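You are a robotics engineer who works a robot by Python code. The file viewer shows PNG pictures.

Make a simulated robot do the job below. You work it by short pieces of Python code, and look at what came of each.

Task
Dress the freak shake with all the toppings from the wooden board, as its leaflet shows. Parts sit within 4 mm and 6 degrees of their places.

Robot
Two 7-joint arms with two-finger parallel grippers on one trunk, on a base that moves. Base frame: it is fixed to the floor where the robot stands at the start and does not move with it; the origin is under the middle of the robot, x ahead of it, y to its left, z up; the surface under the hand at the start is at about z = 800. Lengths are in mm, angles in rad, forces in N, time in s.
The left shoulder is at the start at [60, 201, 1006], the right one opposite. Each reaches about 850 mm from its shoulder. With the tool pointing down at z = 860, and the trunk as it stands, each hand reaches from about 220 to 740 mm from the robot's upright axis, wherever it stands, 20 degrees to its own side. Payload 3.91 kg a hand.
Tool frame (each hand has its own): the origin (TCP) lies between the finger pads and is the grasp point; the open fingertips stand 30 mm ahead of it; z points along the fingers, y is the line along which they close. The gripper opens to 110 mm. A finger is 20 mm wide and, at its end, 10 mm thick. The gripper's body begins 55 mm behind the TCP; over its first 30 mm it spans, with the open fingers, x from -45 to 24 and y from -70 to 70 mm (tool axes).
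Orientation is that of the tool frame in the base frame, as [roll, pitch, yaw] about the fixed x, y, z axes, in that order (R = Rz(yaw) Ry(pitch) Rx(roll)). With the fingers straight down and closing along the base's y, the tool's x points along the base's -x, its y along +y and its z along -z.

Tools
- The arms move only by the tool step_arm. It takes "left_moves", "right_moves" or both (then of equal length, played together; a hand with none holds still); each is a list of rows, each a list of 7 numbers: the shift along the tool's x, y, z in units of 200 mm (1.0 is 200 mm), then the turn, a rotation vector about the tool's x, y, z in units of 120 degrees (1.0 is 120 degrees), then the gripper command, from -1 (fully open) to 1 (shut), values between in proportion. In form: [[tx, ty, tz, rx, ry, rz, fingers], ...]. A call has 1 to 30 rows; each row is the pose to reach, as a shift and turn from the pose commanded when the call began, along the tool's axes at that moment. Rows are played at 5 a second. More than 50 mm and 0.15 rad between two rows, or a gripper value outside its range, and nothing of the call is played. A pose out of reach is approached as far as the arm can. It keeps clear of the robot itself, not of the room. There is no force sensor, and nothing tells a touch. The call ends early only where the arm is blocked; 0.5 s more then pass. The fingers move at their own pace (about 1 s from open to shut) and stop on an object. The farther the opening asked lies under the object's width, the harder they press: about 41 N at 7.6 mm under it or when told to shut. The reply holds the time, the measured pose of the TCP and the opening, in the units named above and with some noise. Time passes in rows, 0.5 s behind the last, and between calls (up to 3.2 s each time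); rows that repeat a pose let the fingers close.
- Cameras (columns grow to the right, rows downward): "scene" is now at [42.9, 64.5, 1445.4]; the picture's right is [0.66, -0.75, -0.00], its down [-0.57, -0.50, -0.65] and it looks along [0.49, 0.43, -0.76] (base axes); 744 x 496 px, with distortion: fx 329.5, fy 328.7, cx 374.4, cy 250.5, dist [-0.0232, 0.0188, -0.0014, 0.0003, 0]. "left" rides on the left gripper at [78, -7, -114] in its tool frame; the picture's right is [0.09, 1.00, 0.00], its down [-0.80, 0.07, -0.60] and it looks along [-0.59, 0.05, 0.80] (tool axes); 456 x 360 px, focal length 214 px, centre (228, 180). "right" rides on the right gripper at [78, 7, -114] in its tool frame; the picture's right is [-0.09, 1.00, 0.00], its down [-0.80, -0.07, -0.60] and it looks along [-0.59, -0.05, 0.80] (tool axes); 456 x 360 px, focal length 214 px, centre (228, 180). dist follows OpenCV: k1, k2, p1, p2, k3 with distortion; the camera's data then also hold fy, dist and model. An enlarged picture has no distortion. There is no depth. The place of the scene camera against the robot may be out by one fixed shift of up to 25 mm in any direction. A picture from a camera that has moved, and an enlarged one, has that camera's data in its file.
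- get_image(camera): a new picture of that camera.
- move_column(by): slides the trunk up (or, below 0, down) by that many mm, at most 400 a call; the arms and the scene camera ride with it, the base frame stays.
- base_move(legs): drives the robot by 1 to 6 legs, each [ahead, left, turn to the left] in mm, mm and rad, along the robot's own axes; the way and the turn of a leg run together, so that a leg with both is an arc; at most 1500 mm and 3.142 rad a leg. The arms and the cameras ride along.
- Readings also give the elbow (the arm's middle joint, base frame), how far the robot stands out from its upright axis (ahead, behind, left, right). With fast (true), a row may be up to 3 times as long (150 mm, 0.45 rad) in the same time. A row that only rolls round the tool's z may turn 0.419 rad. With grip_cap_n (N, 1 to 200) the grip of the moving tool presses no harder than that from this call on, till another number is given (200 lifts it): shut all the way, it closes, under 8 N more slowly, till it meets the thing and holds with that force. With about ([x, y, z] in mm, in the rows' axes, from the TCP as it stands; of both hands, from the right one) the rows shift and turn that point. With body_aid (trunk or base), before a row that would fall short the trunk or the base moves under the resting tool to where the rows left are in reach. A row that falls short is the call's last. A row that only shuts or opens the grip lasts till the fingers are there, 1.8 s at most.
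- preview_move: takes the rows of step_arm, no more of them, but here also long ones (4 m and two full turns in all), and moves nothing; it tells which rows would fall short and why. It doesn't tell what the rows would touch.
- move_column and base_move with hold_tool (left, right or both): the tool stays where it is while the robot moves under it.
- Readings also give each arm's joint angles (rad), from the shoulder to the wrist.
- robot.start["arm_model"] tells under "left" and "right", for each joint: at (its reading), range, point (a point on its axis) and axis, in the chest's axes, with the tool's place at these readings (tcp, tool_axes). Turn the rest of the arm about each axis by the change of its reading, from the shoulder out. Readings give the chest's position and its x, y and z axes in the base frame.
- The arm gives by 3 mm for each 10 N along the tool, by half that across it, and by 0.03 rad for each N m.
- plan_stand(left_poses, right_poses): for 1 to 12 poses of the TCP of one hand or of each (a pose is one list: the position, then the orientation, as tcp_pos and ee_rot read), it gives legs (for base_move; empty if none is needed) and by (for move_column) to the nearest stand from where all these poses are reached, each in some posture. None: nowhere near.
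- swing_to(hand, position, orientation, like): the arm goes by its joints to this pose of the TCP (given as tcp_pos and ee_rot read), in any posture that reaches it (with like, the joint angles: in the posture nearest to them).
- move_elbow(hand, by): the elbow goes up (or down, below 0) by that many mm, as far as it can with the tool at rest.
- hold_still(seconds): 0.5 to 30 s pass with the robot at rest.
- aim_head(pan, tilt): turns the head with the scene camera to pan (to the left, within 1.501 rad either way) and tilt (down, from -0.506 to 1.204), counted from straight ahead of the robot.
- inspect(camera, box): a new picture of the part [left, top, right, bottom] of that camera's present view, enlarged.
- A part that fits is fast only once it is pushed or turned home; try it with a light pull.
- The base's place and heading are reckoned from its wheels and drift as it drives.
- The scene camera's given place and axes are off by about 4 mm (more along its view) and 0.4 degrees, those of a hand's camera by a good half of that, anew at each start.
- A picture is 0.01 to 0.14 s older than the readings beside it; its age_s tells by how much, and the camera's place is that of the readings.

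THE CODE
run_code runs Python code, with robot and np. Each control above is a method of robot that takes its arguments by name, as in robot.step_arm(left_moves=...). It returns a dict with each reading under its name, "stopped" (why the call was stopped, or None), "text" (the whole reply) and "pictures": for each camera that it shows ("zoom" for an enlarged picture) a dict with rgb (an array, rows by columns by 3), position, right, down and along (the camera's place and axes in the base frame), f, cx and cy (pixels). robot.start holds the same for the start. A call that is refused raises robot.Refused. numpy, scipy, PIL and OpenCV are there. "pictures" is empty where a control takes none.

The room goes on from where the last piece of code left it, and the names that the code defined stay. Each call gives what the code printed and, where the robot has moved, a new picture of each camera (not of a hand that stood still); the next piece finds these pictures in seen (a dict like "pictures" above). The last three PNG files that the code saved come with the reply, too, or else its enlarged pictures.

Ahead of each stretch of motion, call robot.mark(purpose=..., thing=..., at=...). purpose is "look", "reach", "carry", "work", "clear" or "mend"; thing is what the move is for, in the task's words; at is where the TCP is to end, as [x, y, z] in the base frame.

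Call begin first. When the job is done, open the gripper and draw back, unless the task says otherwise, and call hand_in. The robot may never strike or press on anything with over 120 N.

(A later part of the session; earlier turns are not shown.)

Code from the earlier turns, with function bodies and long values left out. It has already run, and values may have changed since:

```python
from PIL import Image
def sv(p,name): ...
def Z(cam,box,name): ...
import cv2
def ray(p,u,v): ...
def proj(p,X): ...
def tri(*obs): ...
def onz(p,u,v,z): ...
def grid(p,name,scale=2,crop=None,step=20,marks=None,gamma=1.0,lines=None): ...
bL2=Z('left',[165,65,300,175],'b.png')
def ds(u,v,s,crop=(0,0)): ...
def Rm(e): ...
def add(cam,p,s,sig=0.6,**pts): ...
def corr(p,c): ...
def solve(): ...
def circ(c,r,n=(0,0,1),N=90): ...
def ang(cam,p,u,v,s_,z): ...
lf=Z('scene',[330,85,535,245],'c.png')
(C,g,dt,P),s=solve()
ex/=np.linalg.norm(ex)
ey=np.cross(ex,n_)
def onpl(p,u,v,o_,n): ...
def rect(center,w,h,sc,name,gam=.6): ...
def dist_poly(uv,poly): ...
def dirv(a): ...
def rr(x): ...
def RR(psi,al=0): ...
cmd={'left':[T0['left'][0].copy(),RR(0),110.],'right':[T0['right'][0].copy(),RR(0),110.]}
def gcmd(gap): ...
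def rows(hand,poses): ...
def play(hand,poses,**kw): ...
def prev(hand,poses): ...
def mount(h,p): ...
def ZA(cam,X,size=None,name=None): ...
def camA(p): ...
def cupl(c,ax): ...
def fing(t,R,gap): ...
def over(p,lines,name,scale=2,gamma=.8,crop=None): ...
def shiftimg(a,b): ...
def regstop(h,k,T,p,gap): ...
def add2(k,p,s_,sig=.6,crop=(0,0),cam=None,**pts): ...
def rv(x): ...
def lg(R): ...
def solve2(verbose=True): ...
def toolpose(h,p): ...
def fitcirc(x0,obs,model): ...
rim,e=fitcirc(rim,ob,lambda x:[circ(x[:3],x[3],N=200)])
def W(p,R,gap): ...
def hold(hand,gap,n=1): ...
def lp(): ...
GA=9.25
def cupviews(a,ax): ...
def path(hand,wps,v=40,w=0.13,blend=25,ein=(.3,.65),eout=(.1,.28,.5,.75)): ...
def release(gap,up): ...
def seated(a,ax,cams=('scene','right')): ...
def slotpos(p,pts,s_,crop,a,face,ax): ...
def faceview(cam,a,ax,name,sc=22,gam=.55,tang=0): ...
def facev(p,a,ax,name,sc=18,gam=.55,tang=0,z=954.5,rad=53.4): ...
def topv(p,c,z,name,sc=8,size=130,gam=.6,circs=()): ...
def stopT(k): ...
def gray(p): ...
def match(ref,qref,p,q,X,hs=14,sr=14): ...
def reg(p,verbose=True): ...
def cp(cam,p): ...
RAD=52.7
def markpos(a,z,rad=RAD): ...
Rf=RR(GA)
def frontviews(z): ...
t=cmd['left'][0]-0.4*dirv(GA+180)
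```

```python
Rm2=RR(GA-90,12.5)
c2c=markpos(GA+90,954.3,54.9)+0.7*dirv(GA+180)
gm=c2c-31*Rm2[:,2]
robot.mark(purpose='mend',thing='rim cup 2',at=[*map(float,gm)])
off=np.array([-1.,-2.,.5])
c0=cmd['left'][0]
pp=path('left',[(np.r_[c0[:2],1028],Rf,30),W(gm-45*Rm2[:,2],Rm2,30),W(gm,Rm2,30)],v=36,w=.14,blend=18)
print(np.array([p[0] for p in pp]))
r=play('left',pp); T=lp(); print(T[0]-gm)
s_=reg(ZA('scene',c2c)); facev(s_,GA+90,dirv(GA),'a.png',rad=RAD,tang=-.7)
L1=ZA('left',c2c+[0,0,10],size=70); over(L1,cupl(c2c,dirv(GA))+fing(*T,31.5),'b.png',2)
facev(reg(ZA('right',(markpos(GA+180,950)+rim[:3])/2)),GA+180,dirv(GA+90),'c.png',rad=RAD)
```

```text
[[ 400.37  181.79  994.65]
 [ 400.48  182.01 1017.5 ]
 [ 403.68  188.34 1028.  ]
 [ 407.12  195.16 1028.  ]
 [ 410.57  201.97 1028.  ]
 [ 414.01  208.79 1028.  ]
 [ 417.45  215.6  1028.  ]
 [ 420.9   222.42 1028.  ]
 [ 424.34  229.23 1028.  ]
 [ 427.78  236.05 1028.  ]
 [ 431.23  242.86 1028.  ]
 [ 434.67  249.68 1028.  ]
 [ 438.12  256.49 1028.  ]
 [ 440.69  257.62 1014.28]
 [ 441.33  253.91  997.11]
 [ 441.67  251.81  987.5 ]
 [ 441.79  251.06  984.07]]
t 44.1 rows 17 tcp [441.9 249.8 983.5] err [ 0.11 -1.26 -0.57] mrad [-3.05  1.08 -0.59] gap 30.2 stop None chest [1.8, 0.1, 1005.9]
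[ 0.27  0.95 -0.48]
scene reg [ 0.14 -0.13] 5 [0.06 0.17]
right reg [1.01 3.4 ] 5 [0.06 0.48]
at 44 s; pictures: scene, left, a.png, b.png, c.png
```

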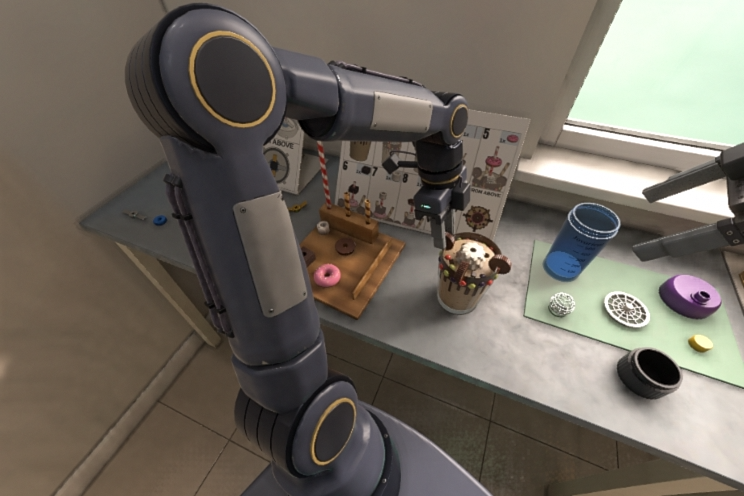

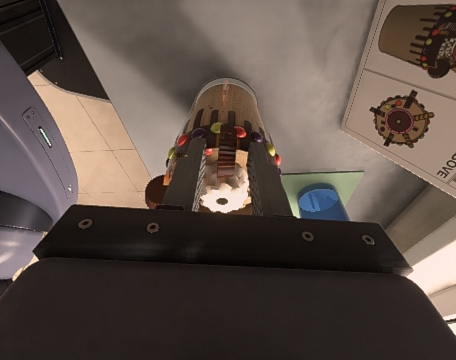

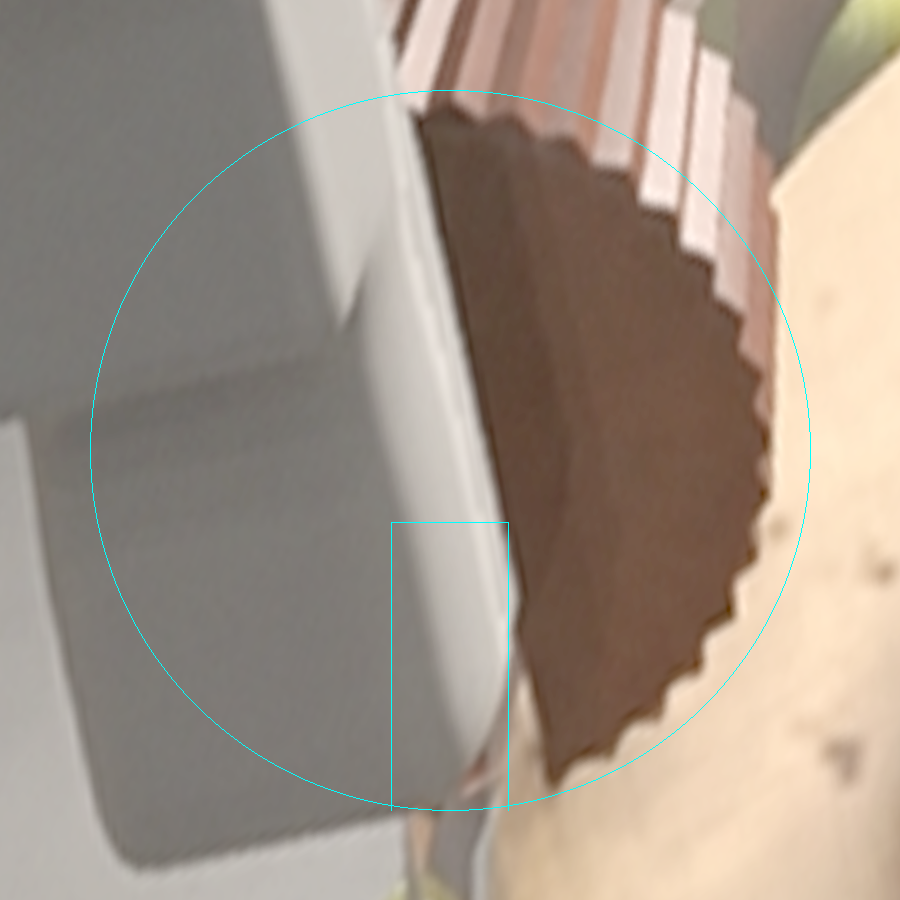

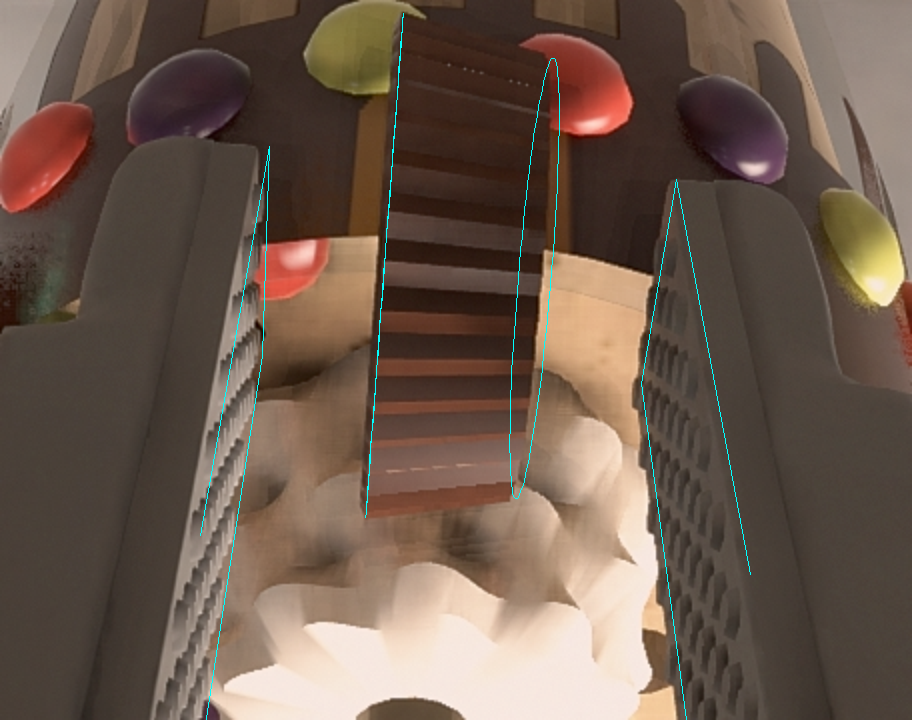

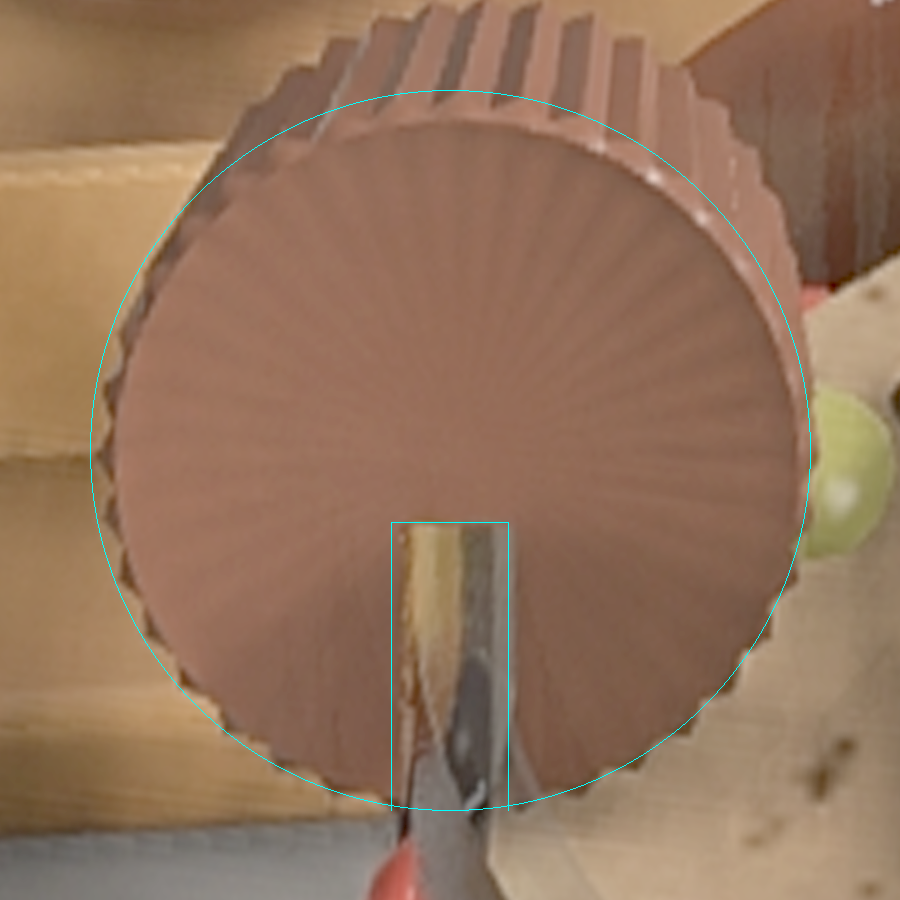

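```python
r=play('left',hold('left',0),grip_cap_n=15)
assert 9<r['left_finger_gap']<13
ct=np.array([-.9,0,30.6]); cc=cmd['left'][0]+Rm2@ct; out=dirv(GA+90)
pp=[]
for al,dr,dz in [(11.5,-.2,1.2),(8.5,-.8,2.4),(4.5,-1.6,2.8),(1.2,-2.2,2.8),(0,-2.4,2.8)]:
    R=RR(GA-90,al); pp.append((cc+dr*out+[0,0,dz]+(12.5-al)/12.5*0.6*dirv(GA)-R@ct,R,0))
r=play('left',pp)
T=lp(); c=T[0]+T[1]@ct; print('radial',(c-np.r_[rim[:2],0])@out,'tang',(c-np.r_[rim[:2],0])@dirv(GA+180),c[2])
s_=reg(ZA('scene',c2c)); facev(s_,GA+90,dirv(GA),'a.png',rad=RAD,z=957)
p=reg(ZA('right',rim[:3]+[0,30,0])); over(p,cupl(markpos(GA+90,957),dirv(GA)),'b.png',2)
```

```text
t 46.0 rows 1 tcp [441.8 249.7 983.7] err [ 0.01 -1.36 -0.37] mrad [0.74 2.69 2.2 ] gap 11.0 stop None chest [1.7, 0.1, 1005.9]
t 47.4 rows 5 tcp [442.4 239.7 989. ] err [-1.43 -2.57  1.21] mrad [ 2.55 -3.22  0.76] gap 11.0 stop None chest [1.7, 0.0, 1005.9]
radial 51.48926800220359 tang 1.250510399416874 958.0837633038137
scene reg [-0.25 -0.07] 5 [0.17 0.24]
right reg [1.   3.69] 3 [0.18 0.05]
at 47 s; pictures: scene, left, a.png, b.png
```

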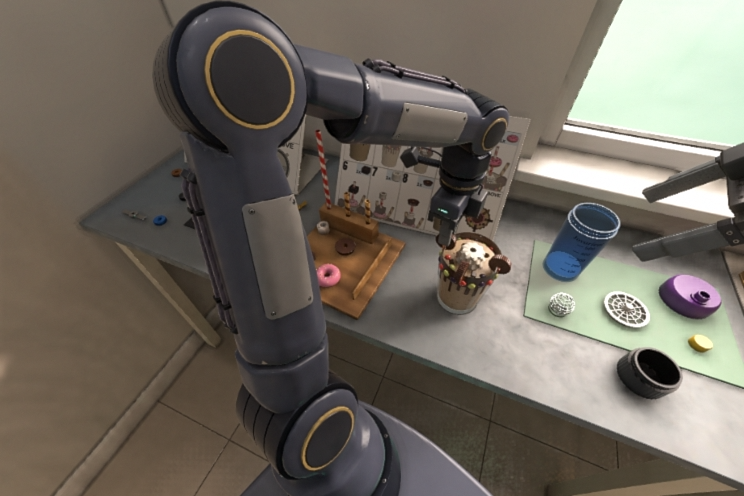

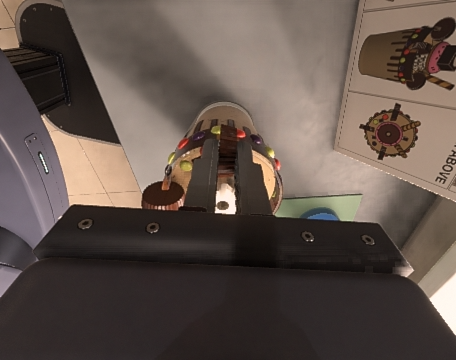

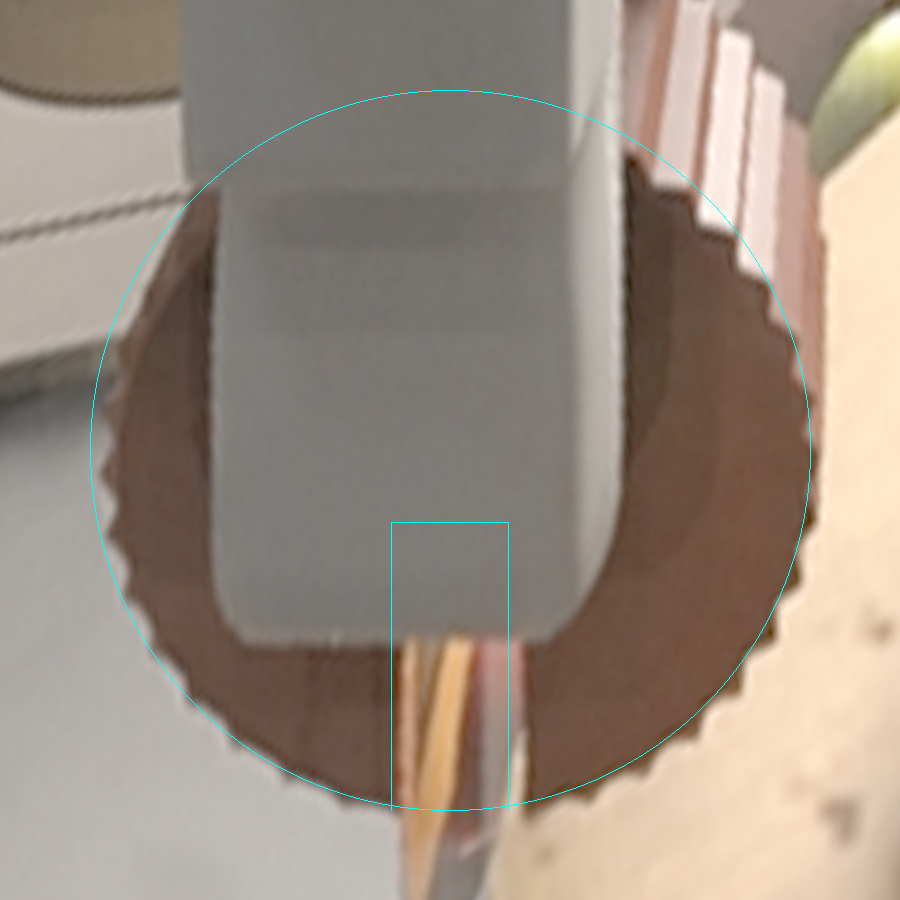

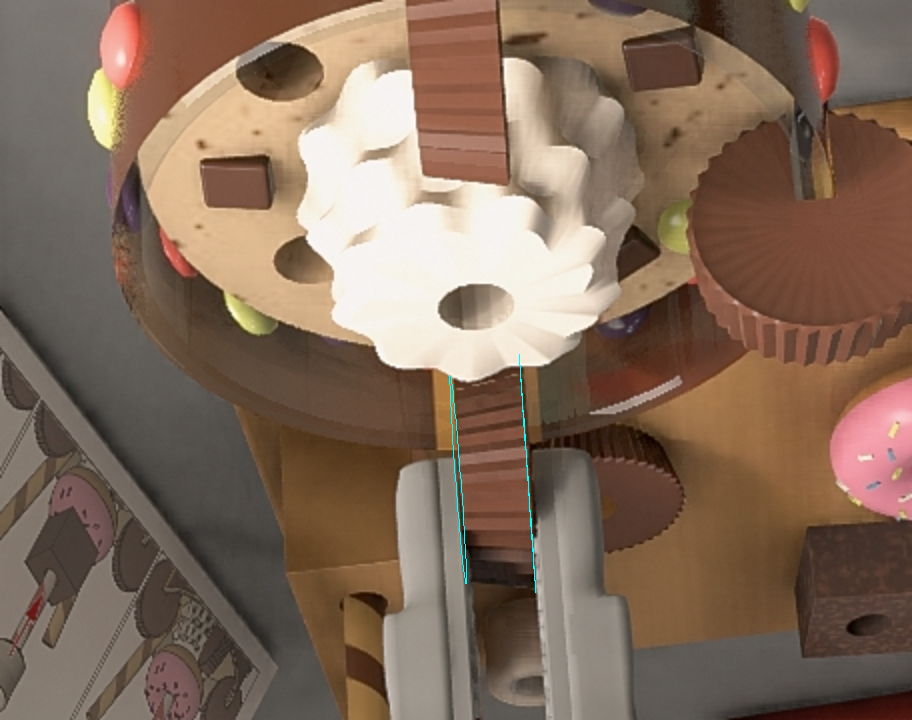

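```python
cc=cmd['left'][0]+cmd['left'][1]@ct; R=RR(GA-90,-1.0)
r=play('left',[(cc+.3*out-[0,0,dz]-R@ct,R,0) for dz in [1.5,3,4.0]])
s_=reg(ZA('scene',c2c)); facev(s_,GA+90,dirv(GA),'a.png',rad=RAD,z=954.3)
```

```text
t 48.3 rows 3 tcp [444.8 240.4 984.8] err [ 0.93 -1.64  1.  ] mrad [ 3.24  2.14 -0.21] gap 11.0 stop None chest [1.7, 0.0, 1005.9]
scene reg [-0.12 -0.01] 5 [0.07 0.18]
at 48 s; pictures: scene, a.png
```

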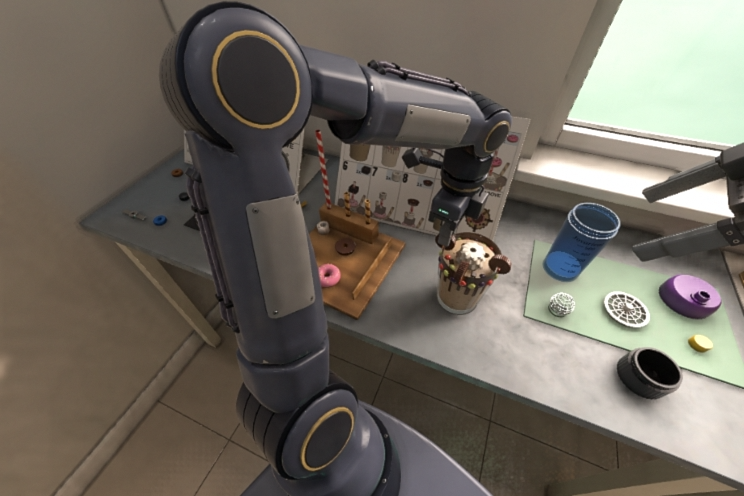

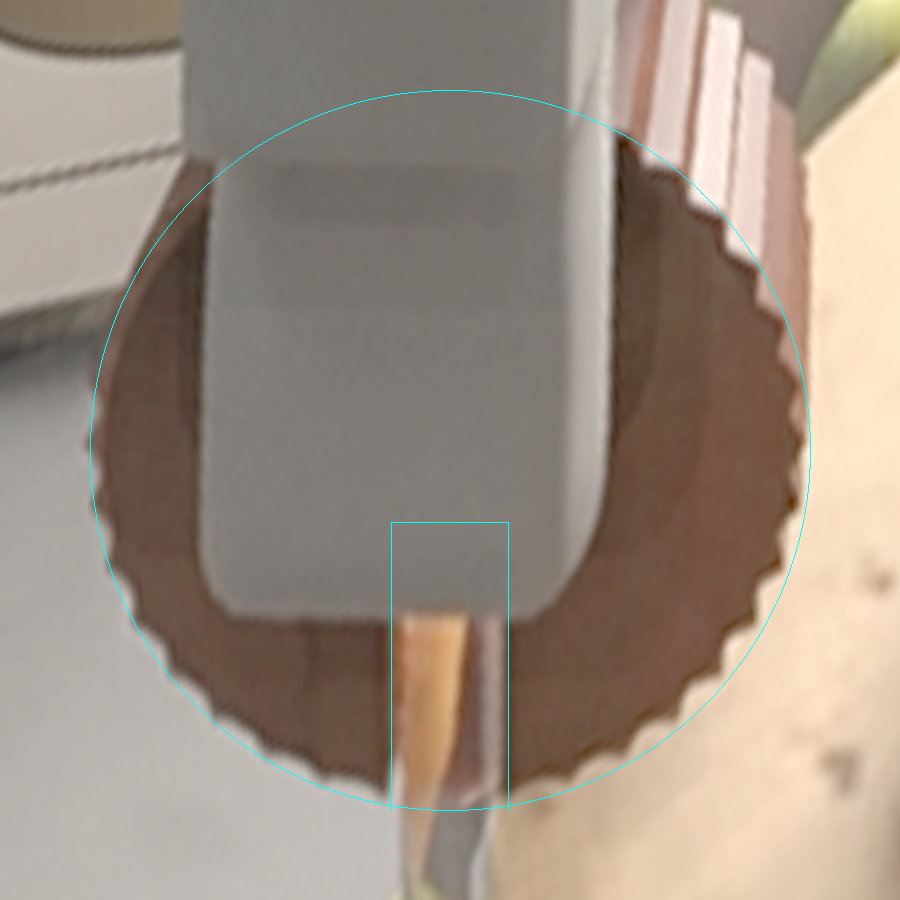

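```python
p=reg(ZA('right',rim[:3]+[0,30,0])); c=markpos(GA+90,954.3); uv=proj(cp('right',p),c)
over(p,cupl(c,dirv(GA)),'b.png',5,crop=(uv[0]-70,uv[1]-80,uv[0]+70,uv[1]+80))
print(lp()[0])
```

```text
right reg [1.32 3.62] 3 [0.19 0.1 ]
[443.94 241.07 985.42]
at 48 s; pictures: b.png
```

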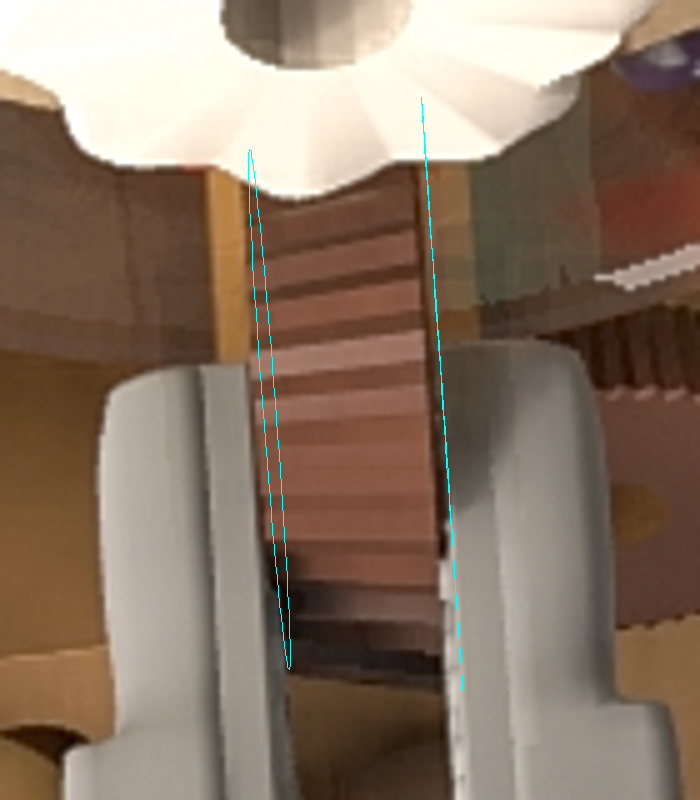

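```python
robot.mark(purpose='clear',thing='rim cup 2',at=[443.,241.,1025.])
r=play('left',hold('left',30))
s_=reg(ZA('scene',c2c)); facev(s_,GA+90,dirv(GA),'a.png',rad=RAD,z=954.3,tang=.7)
# lean of the wafer holes / sizes of the sticks
for n,p,s__,cr,pts,zz in [('w1',bL2,2.5,(0,0),[(391,551),(439,551),(415,527),(415,575)],P['w1'][2]),('w2',bL2,2.5,(0,0),[(628,517),(680,517),(654,493),(654,541)],P['w2'][2]),('straw',bL2,2.5,(0,0),[(1019,826),(1082,826),(1050,802),(1050,851)],P['straw'][2])]:
    X=np.array([onz(cp('left',p),*ds(u,v,s__),zz) for u,v in pts]); print(n,np.linalg.norm(X[0]-X[1]),np.linalg.norm(X[2]-X[3]))
print(P['w1'],P['w1h'],P['w2'],P['w2h'],P['straw'])
```

```text
t 49.1 rows 1 tcp [444.4 240.7 983.4] err [ 0.53 -1.34 -0.4 ] mrad [ 3.24  2.14 -0.21] gap 29.9 stop None chest [1.8, 0.0, 1005.9]
scene reg [ 0.09 -0.11] 5 [0.09 0.16]
w1 10.890467773208256 11.641138182743822
w2 11.653339313795088 11.358664083677574
straw 9.916146275463825 9.29934983762609
[447.18 447.15 932.5 ] [447.13 446.73 864.29] [434.36 500.14 932.46] [434.14 500.23 864.04] [ 421.95  553.84 1071.91]
at 49 s; pictures: scene, left, a.png
```

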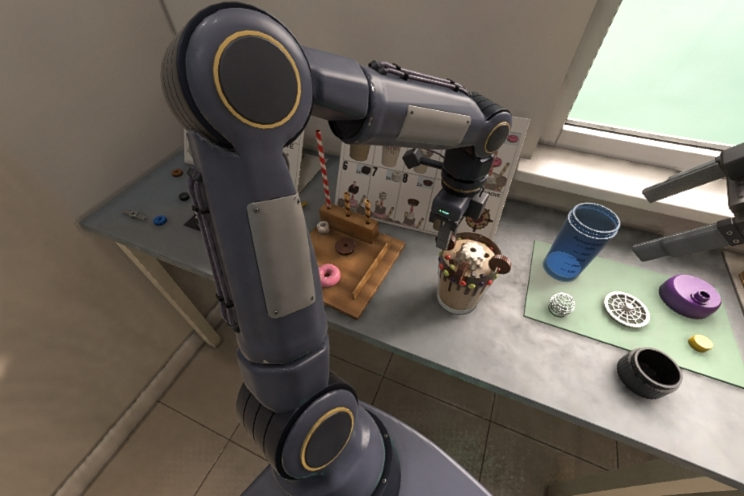

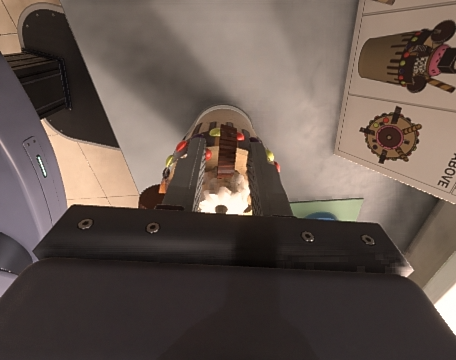

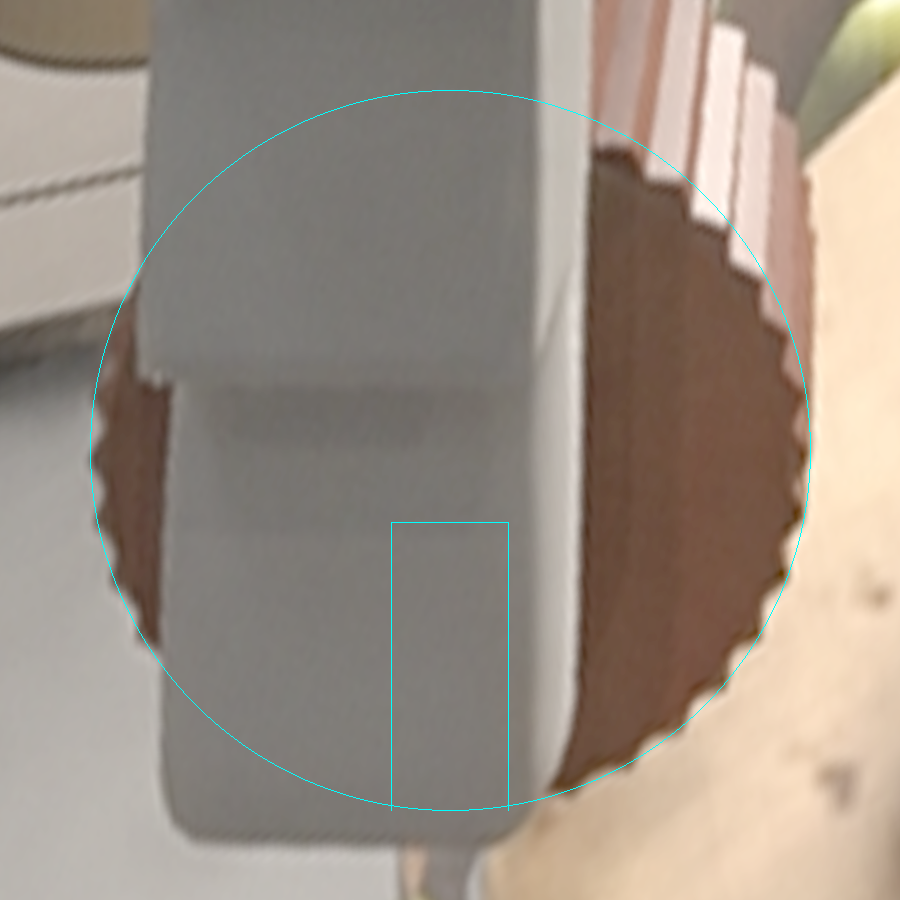

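```python
def rect2(p,center,w,h,sc,name,gam=.6):
    xs,ys=np.meshgrid((np.arange(int(w*sc))-w*sc/2)/sc,(np.arange(int(h*sc))-h*sc/2)/sc)
    uv=proj(cp(p['cam'],p),center+xs[...,None]*ex+ys[...,None]*ey).astype('float32')
    im=cv2.remap(np.asarray(p['rgb']).astype('uint8'),uv[...,0],uv[...,1],cv2.INTER_CUBIC)
    Image.fromarray((255*(im/255.)**gam).astype('uint8')).save(name)
G=np.array([P[k] for k in ['g1','g2','g3','g4','gb3','gb4','gc','gc2','gs']])
g0=G.mean(0); n_=np.linalg.svd(G-g0)[2][2]; n_*=-np.sign(n_[0]); ex=np.cross([0,0,1],n_); ex/=np.linalg.norm(ex); ey=np.cross(ex,n_)
lf['cam']='scene'
c5=onpl(cp('scene',lf),*ds(1110,540,2),g0,n_); c2=onpl(cp('scene',lf),*ds(825,775,2),g0,n_); c3=onpl(cp('scene',lf),*ds(700,420,2),g0,n_)
rect2(ZA('left',c2,size=170),c2,80,130,9,'a.png')
rect2(lf,c5,90,100,10,'b.png'); rect2(lf,c3,90,120,10,'c.png')
```

```text
at 49 s; pictures: a.png, b.png, c.png
```

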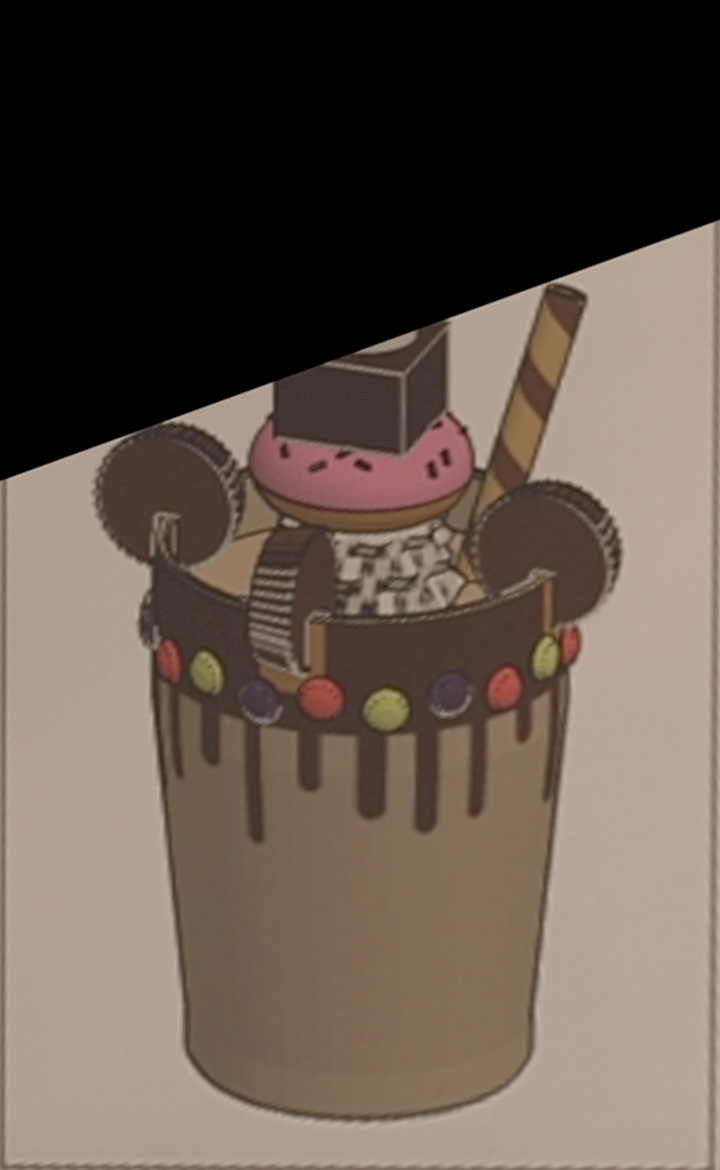

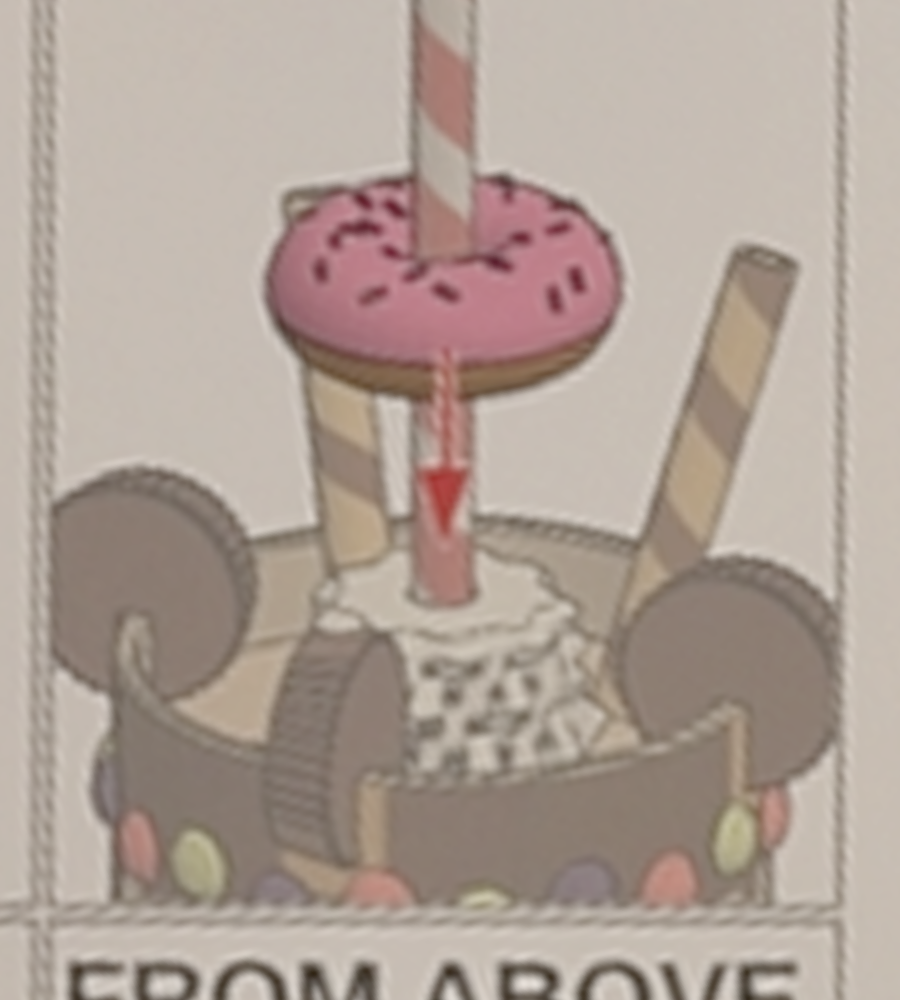

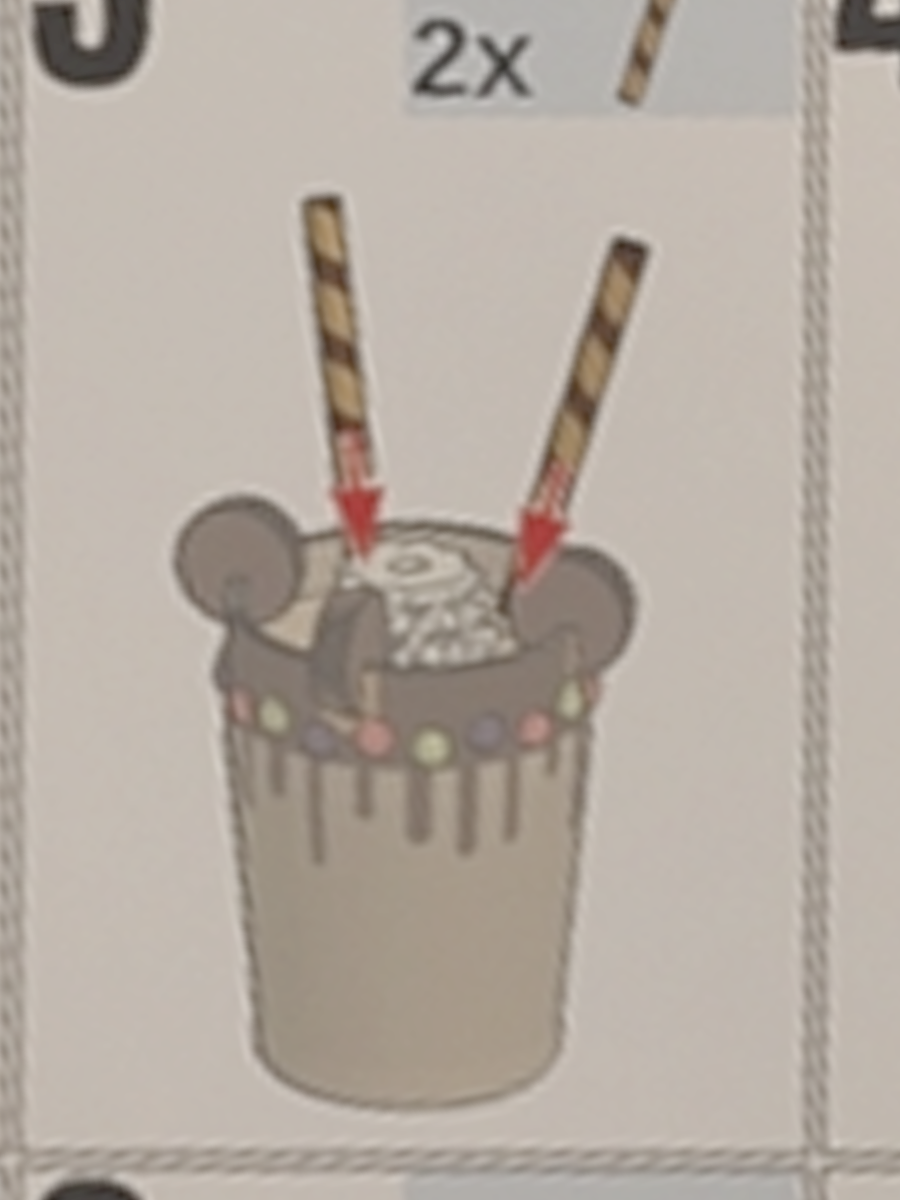

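```python
Rw1=RR(-12,20)
gw=P['w1']-[0,0,18]-15*Rw1[:,2]
robot.mark(purpose='reach',thing='wafer roll 1',at=[*map(float,gw)])
off=np.array([-.6,-2.2,.5])
c0=cmd['left'][0]
pp=path('left',[(np.r_[c0[:2],1035],cmd['left'][1],30),W([430,360,1030],RR(-35,13),30),W(gw-55*Rw1[:,2],Rw1,30),W(gw,Rw1,30)],v=40,w=.14,blend=22)
prev('left',pp)
r=play('left',pp); T=lp(); print(T[0]-gw, T[1].T@(P['w1']-T[0]))
def stick(a,b,r_):
    a=np.array(a,float);b=np.array(b,float); return [circ(a,r_,b-a),circ(b,r_,b-a),np.array([a,b])]
L1=ZA('left',P['w1']-[0,0,35],size=90); ln=stick(P['w1'],P['w1h'],5.5)+fing(*T,31.5); over(L1,ln,'a.png',2.4)
S1=ZA('scene',P['w1']-[0,0,20]); over(S1,ln,'b.png',1.5)
facev(reg(ZA('scene',c2c)),GA+90,dirv(GA),'c.png',rad=RAD,z=954.3,tang=.7,sc=12)
```

```text
every row is in reach
t 52.4 rows 15 tcp [442.3 448.1 929. ] err [-0.46 -2.31  0.91] mrad [-1.66 -0.61  3.3 ] gap 29.9 stop None chest [0.4, 0.7, 1005.6]
[-0.06  0.38  0.29] [-6.19 -0.38 -1.6 ]
scene reg [ 0.02 -0.12] 5 [0.04 0.09]
at 52 s; pictures: scene, left, a.png, b.png, c.png
```

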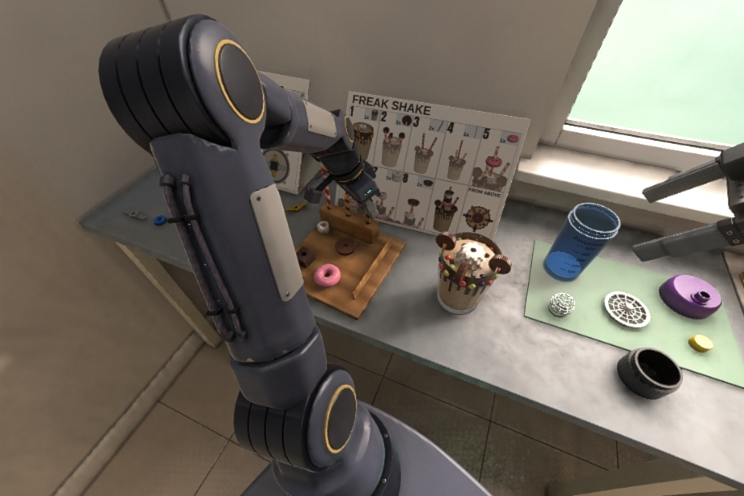

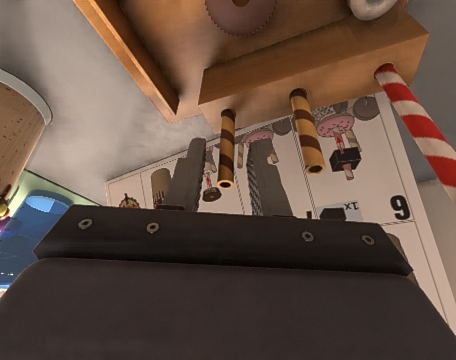

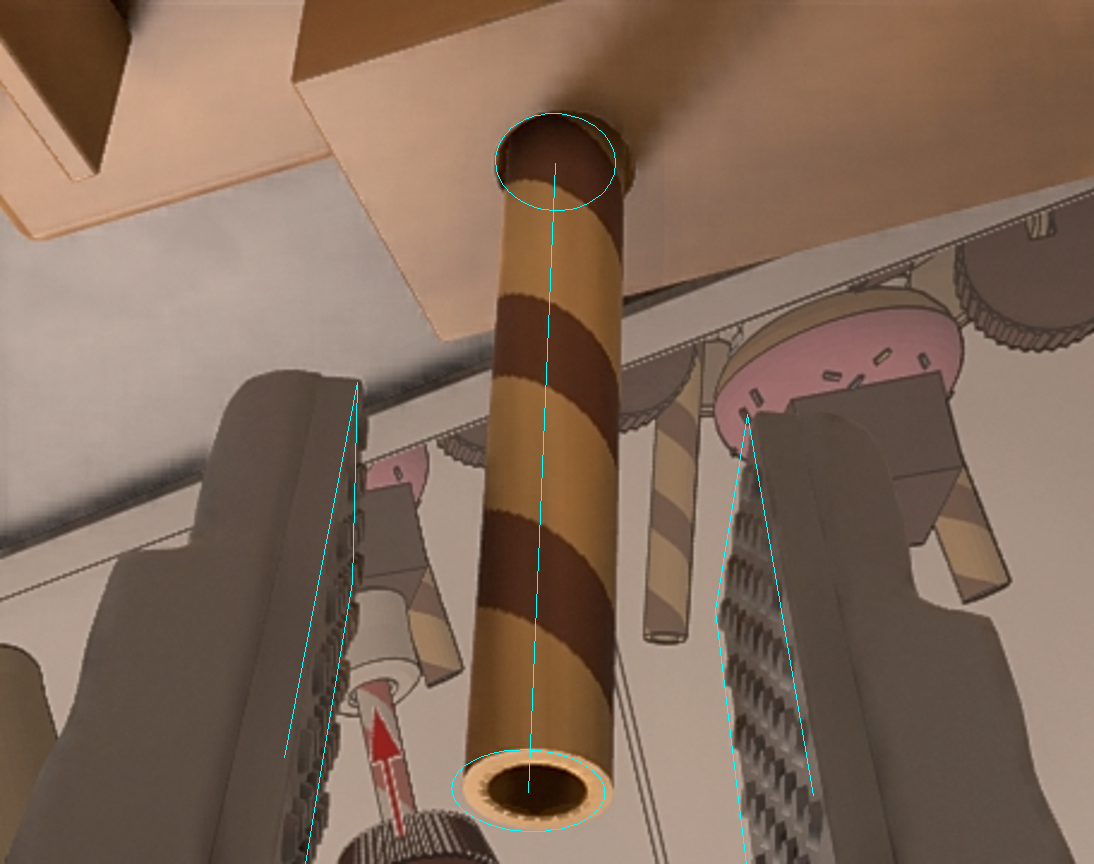

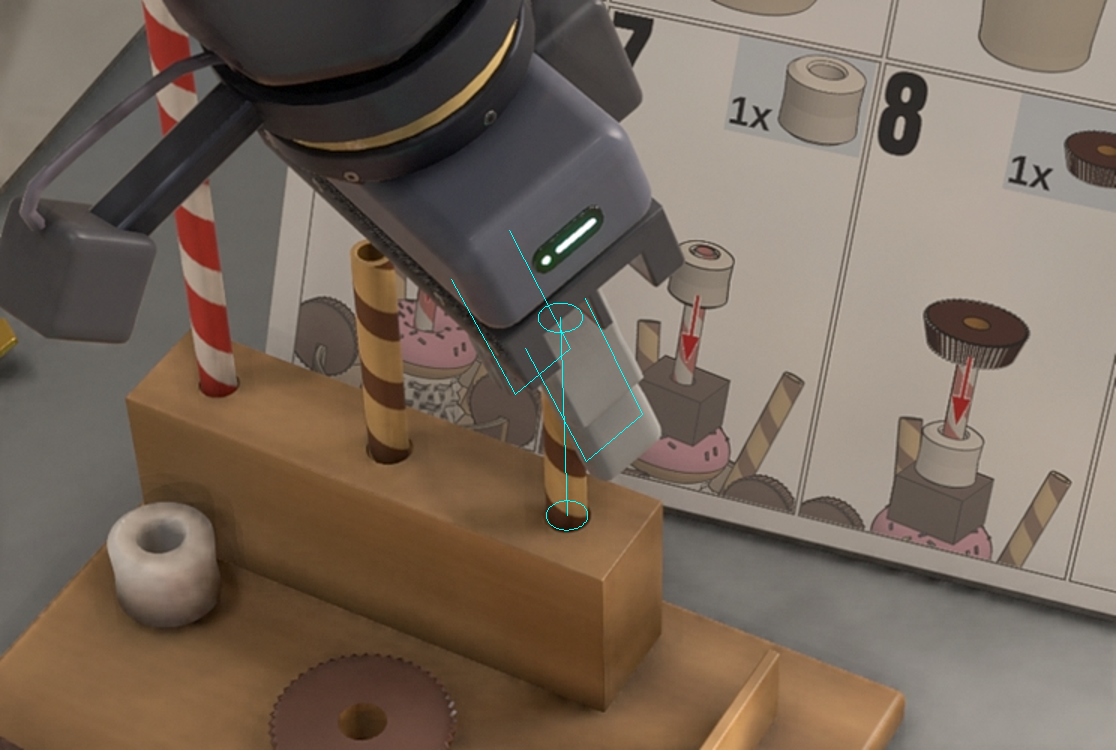

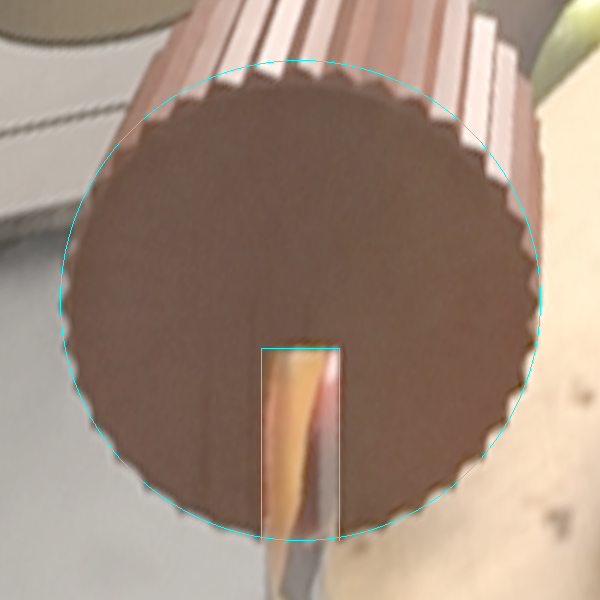

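```python
r=play('left',hold('left',0),grip_cap_n=12)
assert 8<r['left_finger_gap']<12
Lg=ZA('left',P['w1']-[0,0,35],size=90); grid(Lg,'c.png',2)
ZS=932.0
HA=np.r_[P['hA'][:2],ZS]; HB=np.r_[P['hB'][:2],ZS]
def wax(a): return np.sin(np.radians(20))*dirv(a)+[0,0,np.cos(np.radians(20))]
aA=wax(GA-40); RA=RR(GA-40,0)
wdir=np.array([np.sin(np.radians(20)),0,np.cos(np.radians(20))]); wtop=np.array([0,0,15.])-18*wdir
tipT=wtop+120*wdir
def tcp_for(tip,R,tt): return tip-R@tt
robot.mark(purpose='carry',thing='wafer roll 1',at=[*map(float,tcp_for(HA-38*aA,RA,tipT))])
c0=cmd['left'][0].copy(); off=np.array([-.6,-1.9,.3])
lift=[(c0+[0,0,dz],Rw1,0) for dz in [5,15,29,45,62]]
sv_=cmd['left']; cmd['left']=[lift[-1][0],Rw1,0]
pp=path('left',[(c0+[0,0,105],Rw1,0),W([480,300,1125],RR(-24,8),0),W(tcp_for(HA+75*aA,RA,tipT),RA,0),W(tcp_for(HA+26*aA,RA,tipT),RA,0)],v=40,blend=25,ein=(.6,.85))
cmd['left']=sv_; pp=lift+pp
print(np.array([p[0]+p[1]@tipT for p in pp])); prev('left',pp)
r=play('left',pp)
```

```text
t 54.4 rows 1 tcp [442.3 448.  929.2] err [-0.46 -2.41  1.11] mrad [-0.83  3.31  3.3 ] gap 10.3 stop None chest [0.3, 0.7, 1005.6]
[[ 447.78  449.35  817.  ]
 [ 447.78  449.35  827.  ]
 [ 447.78  449.35  841.  ]
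 [ 447.78  449.35  857.  ]
 [ 447.78  449.35  874.  ]
 [ 447.79  449.26  896.89]
 [ 449.17  435.78  924.88]
 [ 452.28  405.99  945.02]
 [ 455.5   376.07  964.82]
 [ 458.83  346.35  984.85]
 [ 462.69  316.22 1003.76]
 [ 470.34  282.58 1008.5 ]
 [ 479.45  248.65 1006.62]
 [ 488.64  214.79 1004.86]
 [ 497.91  180.99 1003.2 ]
 [ 499.22  162.7   987.86]
 [ 493.89  164.92  969.76]
 [ 490.75  166.79  959.72]
 [ 489.63  167.46  956.13]]
every row is in reach
t 58.7 rows 19 tcp [ 519.9  147.5 1067.4] err [ 0.29 -2.12  0.42] mrad [-2.23  1.33  0.1 ] gap 10.3 stop None chest [3.6, 0.4, 1006.0]
at 59 s; pictures: scene, left, c.png
```

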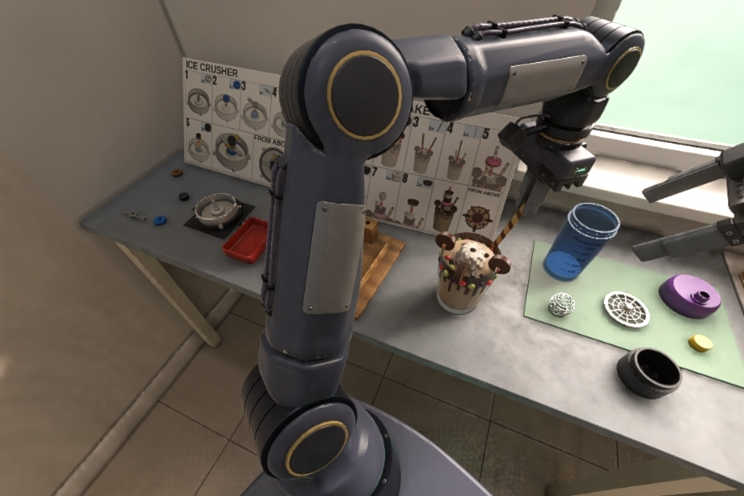

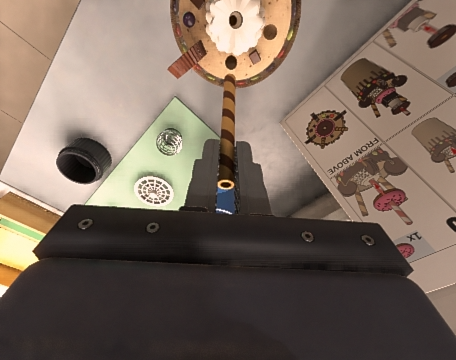

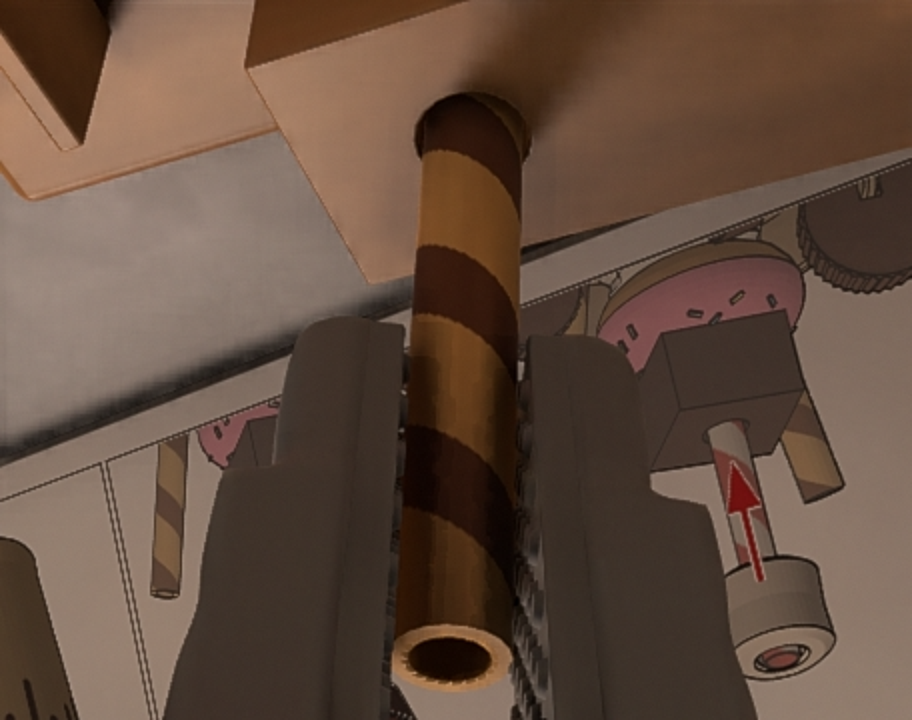

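```python
def rodlines(p,a,b,r_):
    q=cp(p['cam'],p); a=np.array(a,float); b=np.array(b,float); n=np.cross(b-a,a-q['position']); n/=np.linalg.norm(n)
    return [np.array([a+r_*n,b+r_*n]),np.array([a-r_*n,b-r_*n]),circ(a,r_,b-a)]
def rodviews(H,ax,s_tip,r_,rh,length=70,cs=None):
    V={}; tip=H+s_tip*ax; c=H+(cs if cs is not None else s_tip*0.6+12)*ax
    for cam,n in [('left','a.png'),('scene','b.png'),('right','c.png')]:
        p=ZA(cam,c,size=70)
        if cam!='left': reg(p)
        uv=proj(cp(cam,p),c); h=125 if cam!='left' else 178; w=h*1.0
        cr=(int(max(0,uv[0]-w)),int(max(0,uv[1]-h)),int(uv[0]+w),int(uv[1]+h)); sc=4 if cam!='left' else 2.8
        over(p,rodlines(p,tip,tip+length*ax,r_)+[circ(H,rh)],n,sc,crop=cr,gamma=.7); p['crop']=cr[:2]; p['sc']=sc; V[cam]=p
    return V
V=rodviews(HA,aA,36,5.5,6.35)
```

```text
scene reg [-0.23 -0.26] 5 [0.26 0.28]
right reg [-4.61  5.9 ] 3 [0.26 0.3 ]
at 59 s; pictures: a.png, b.png, c.png
```

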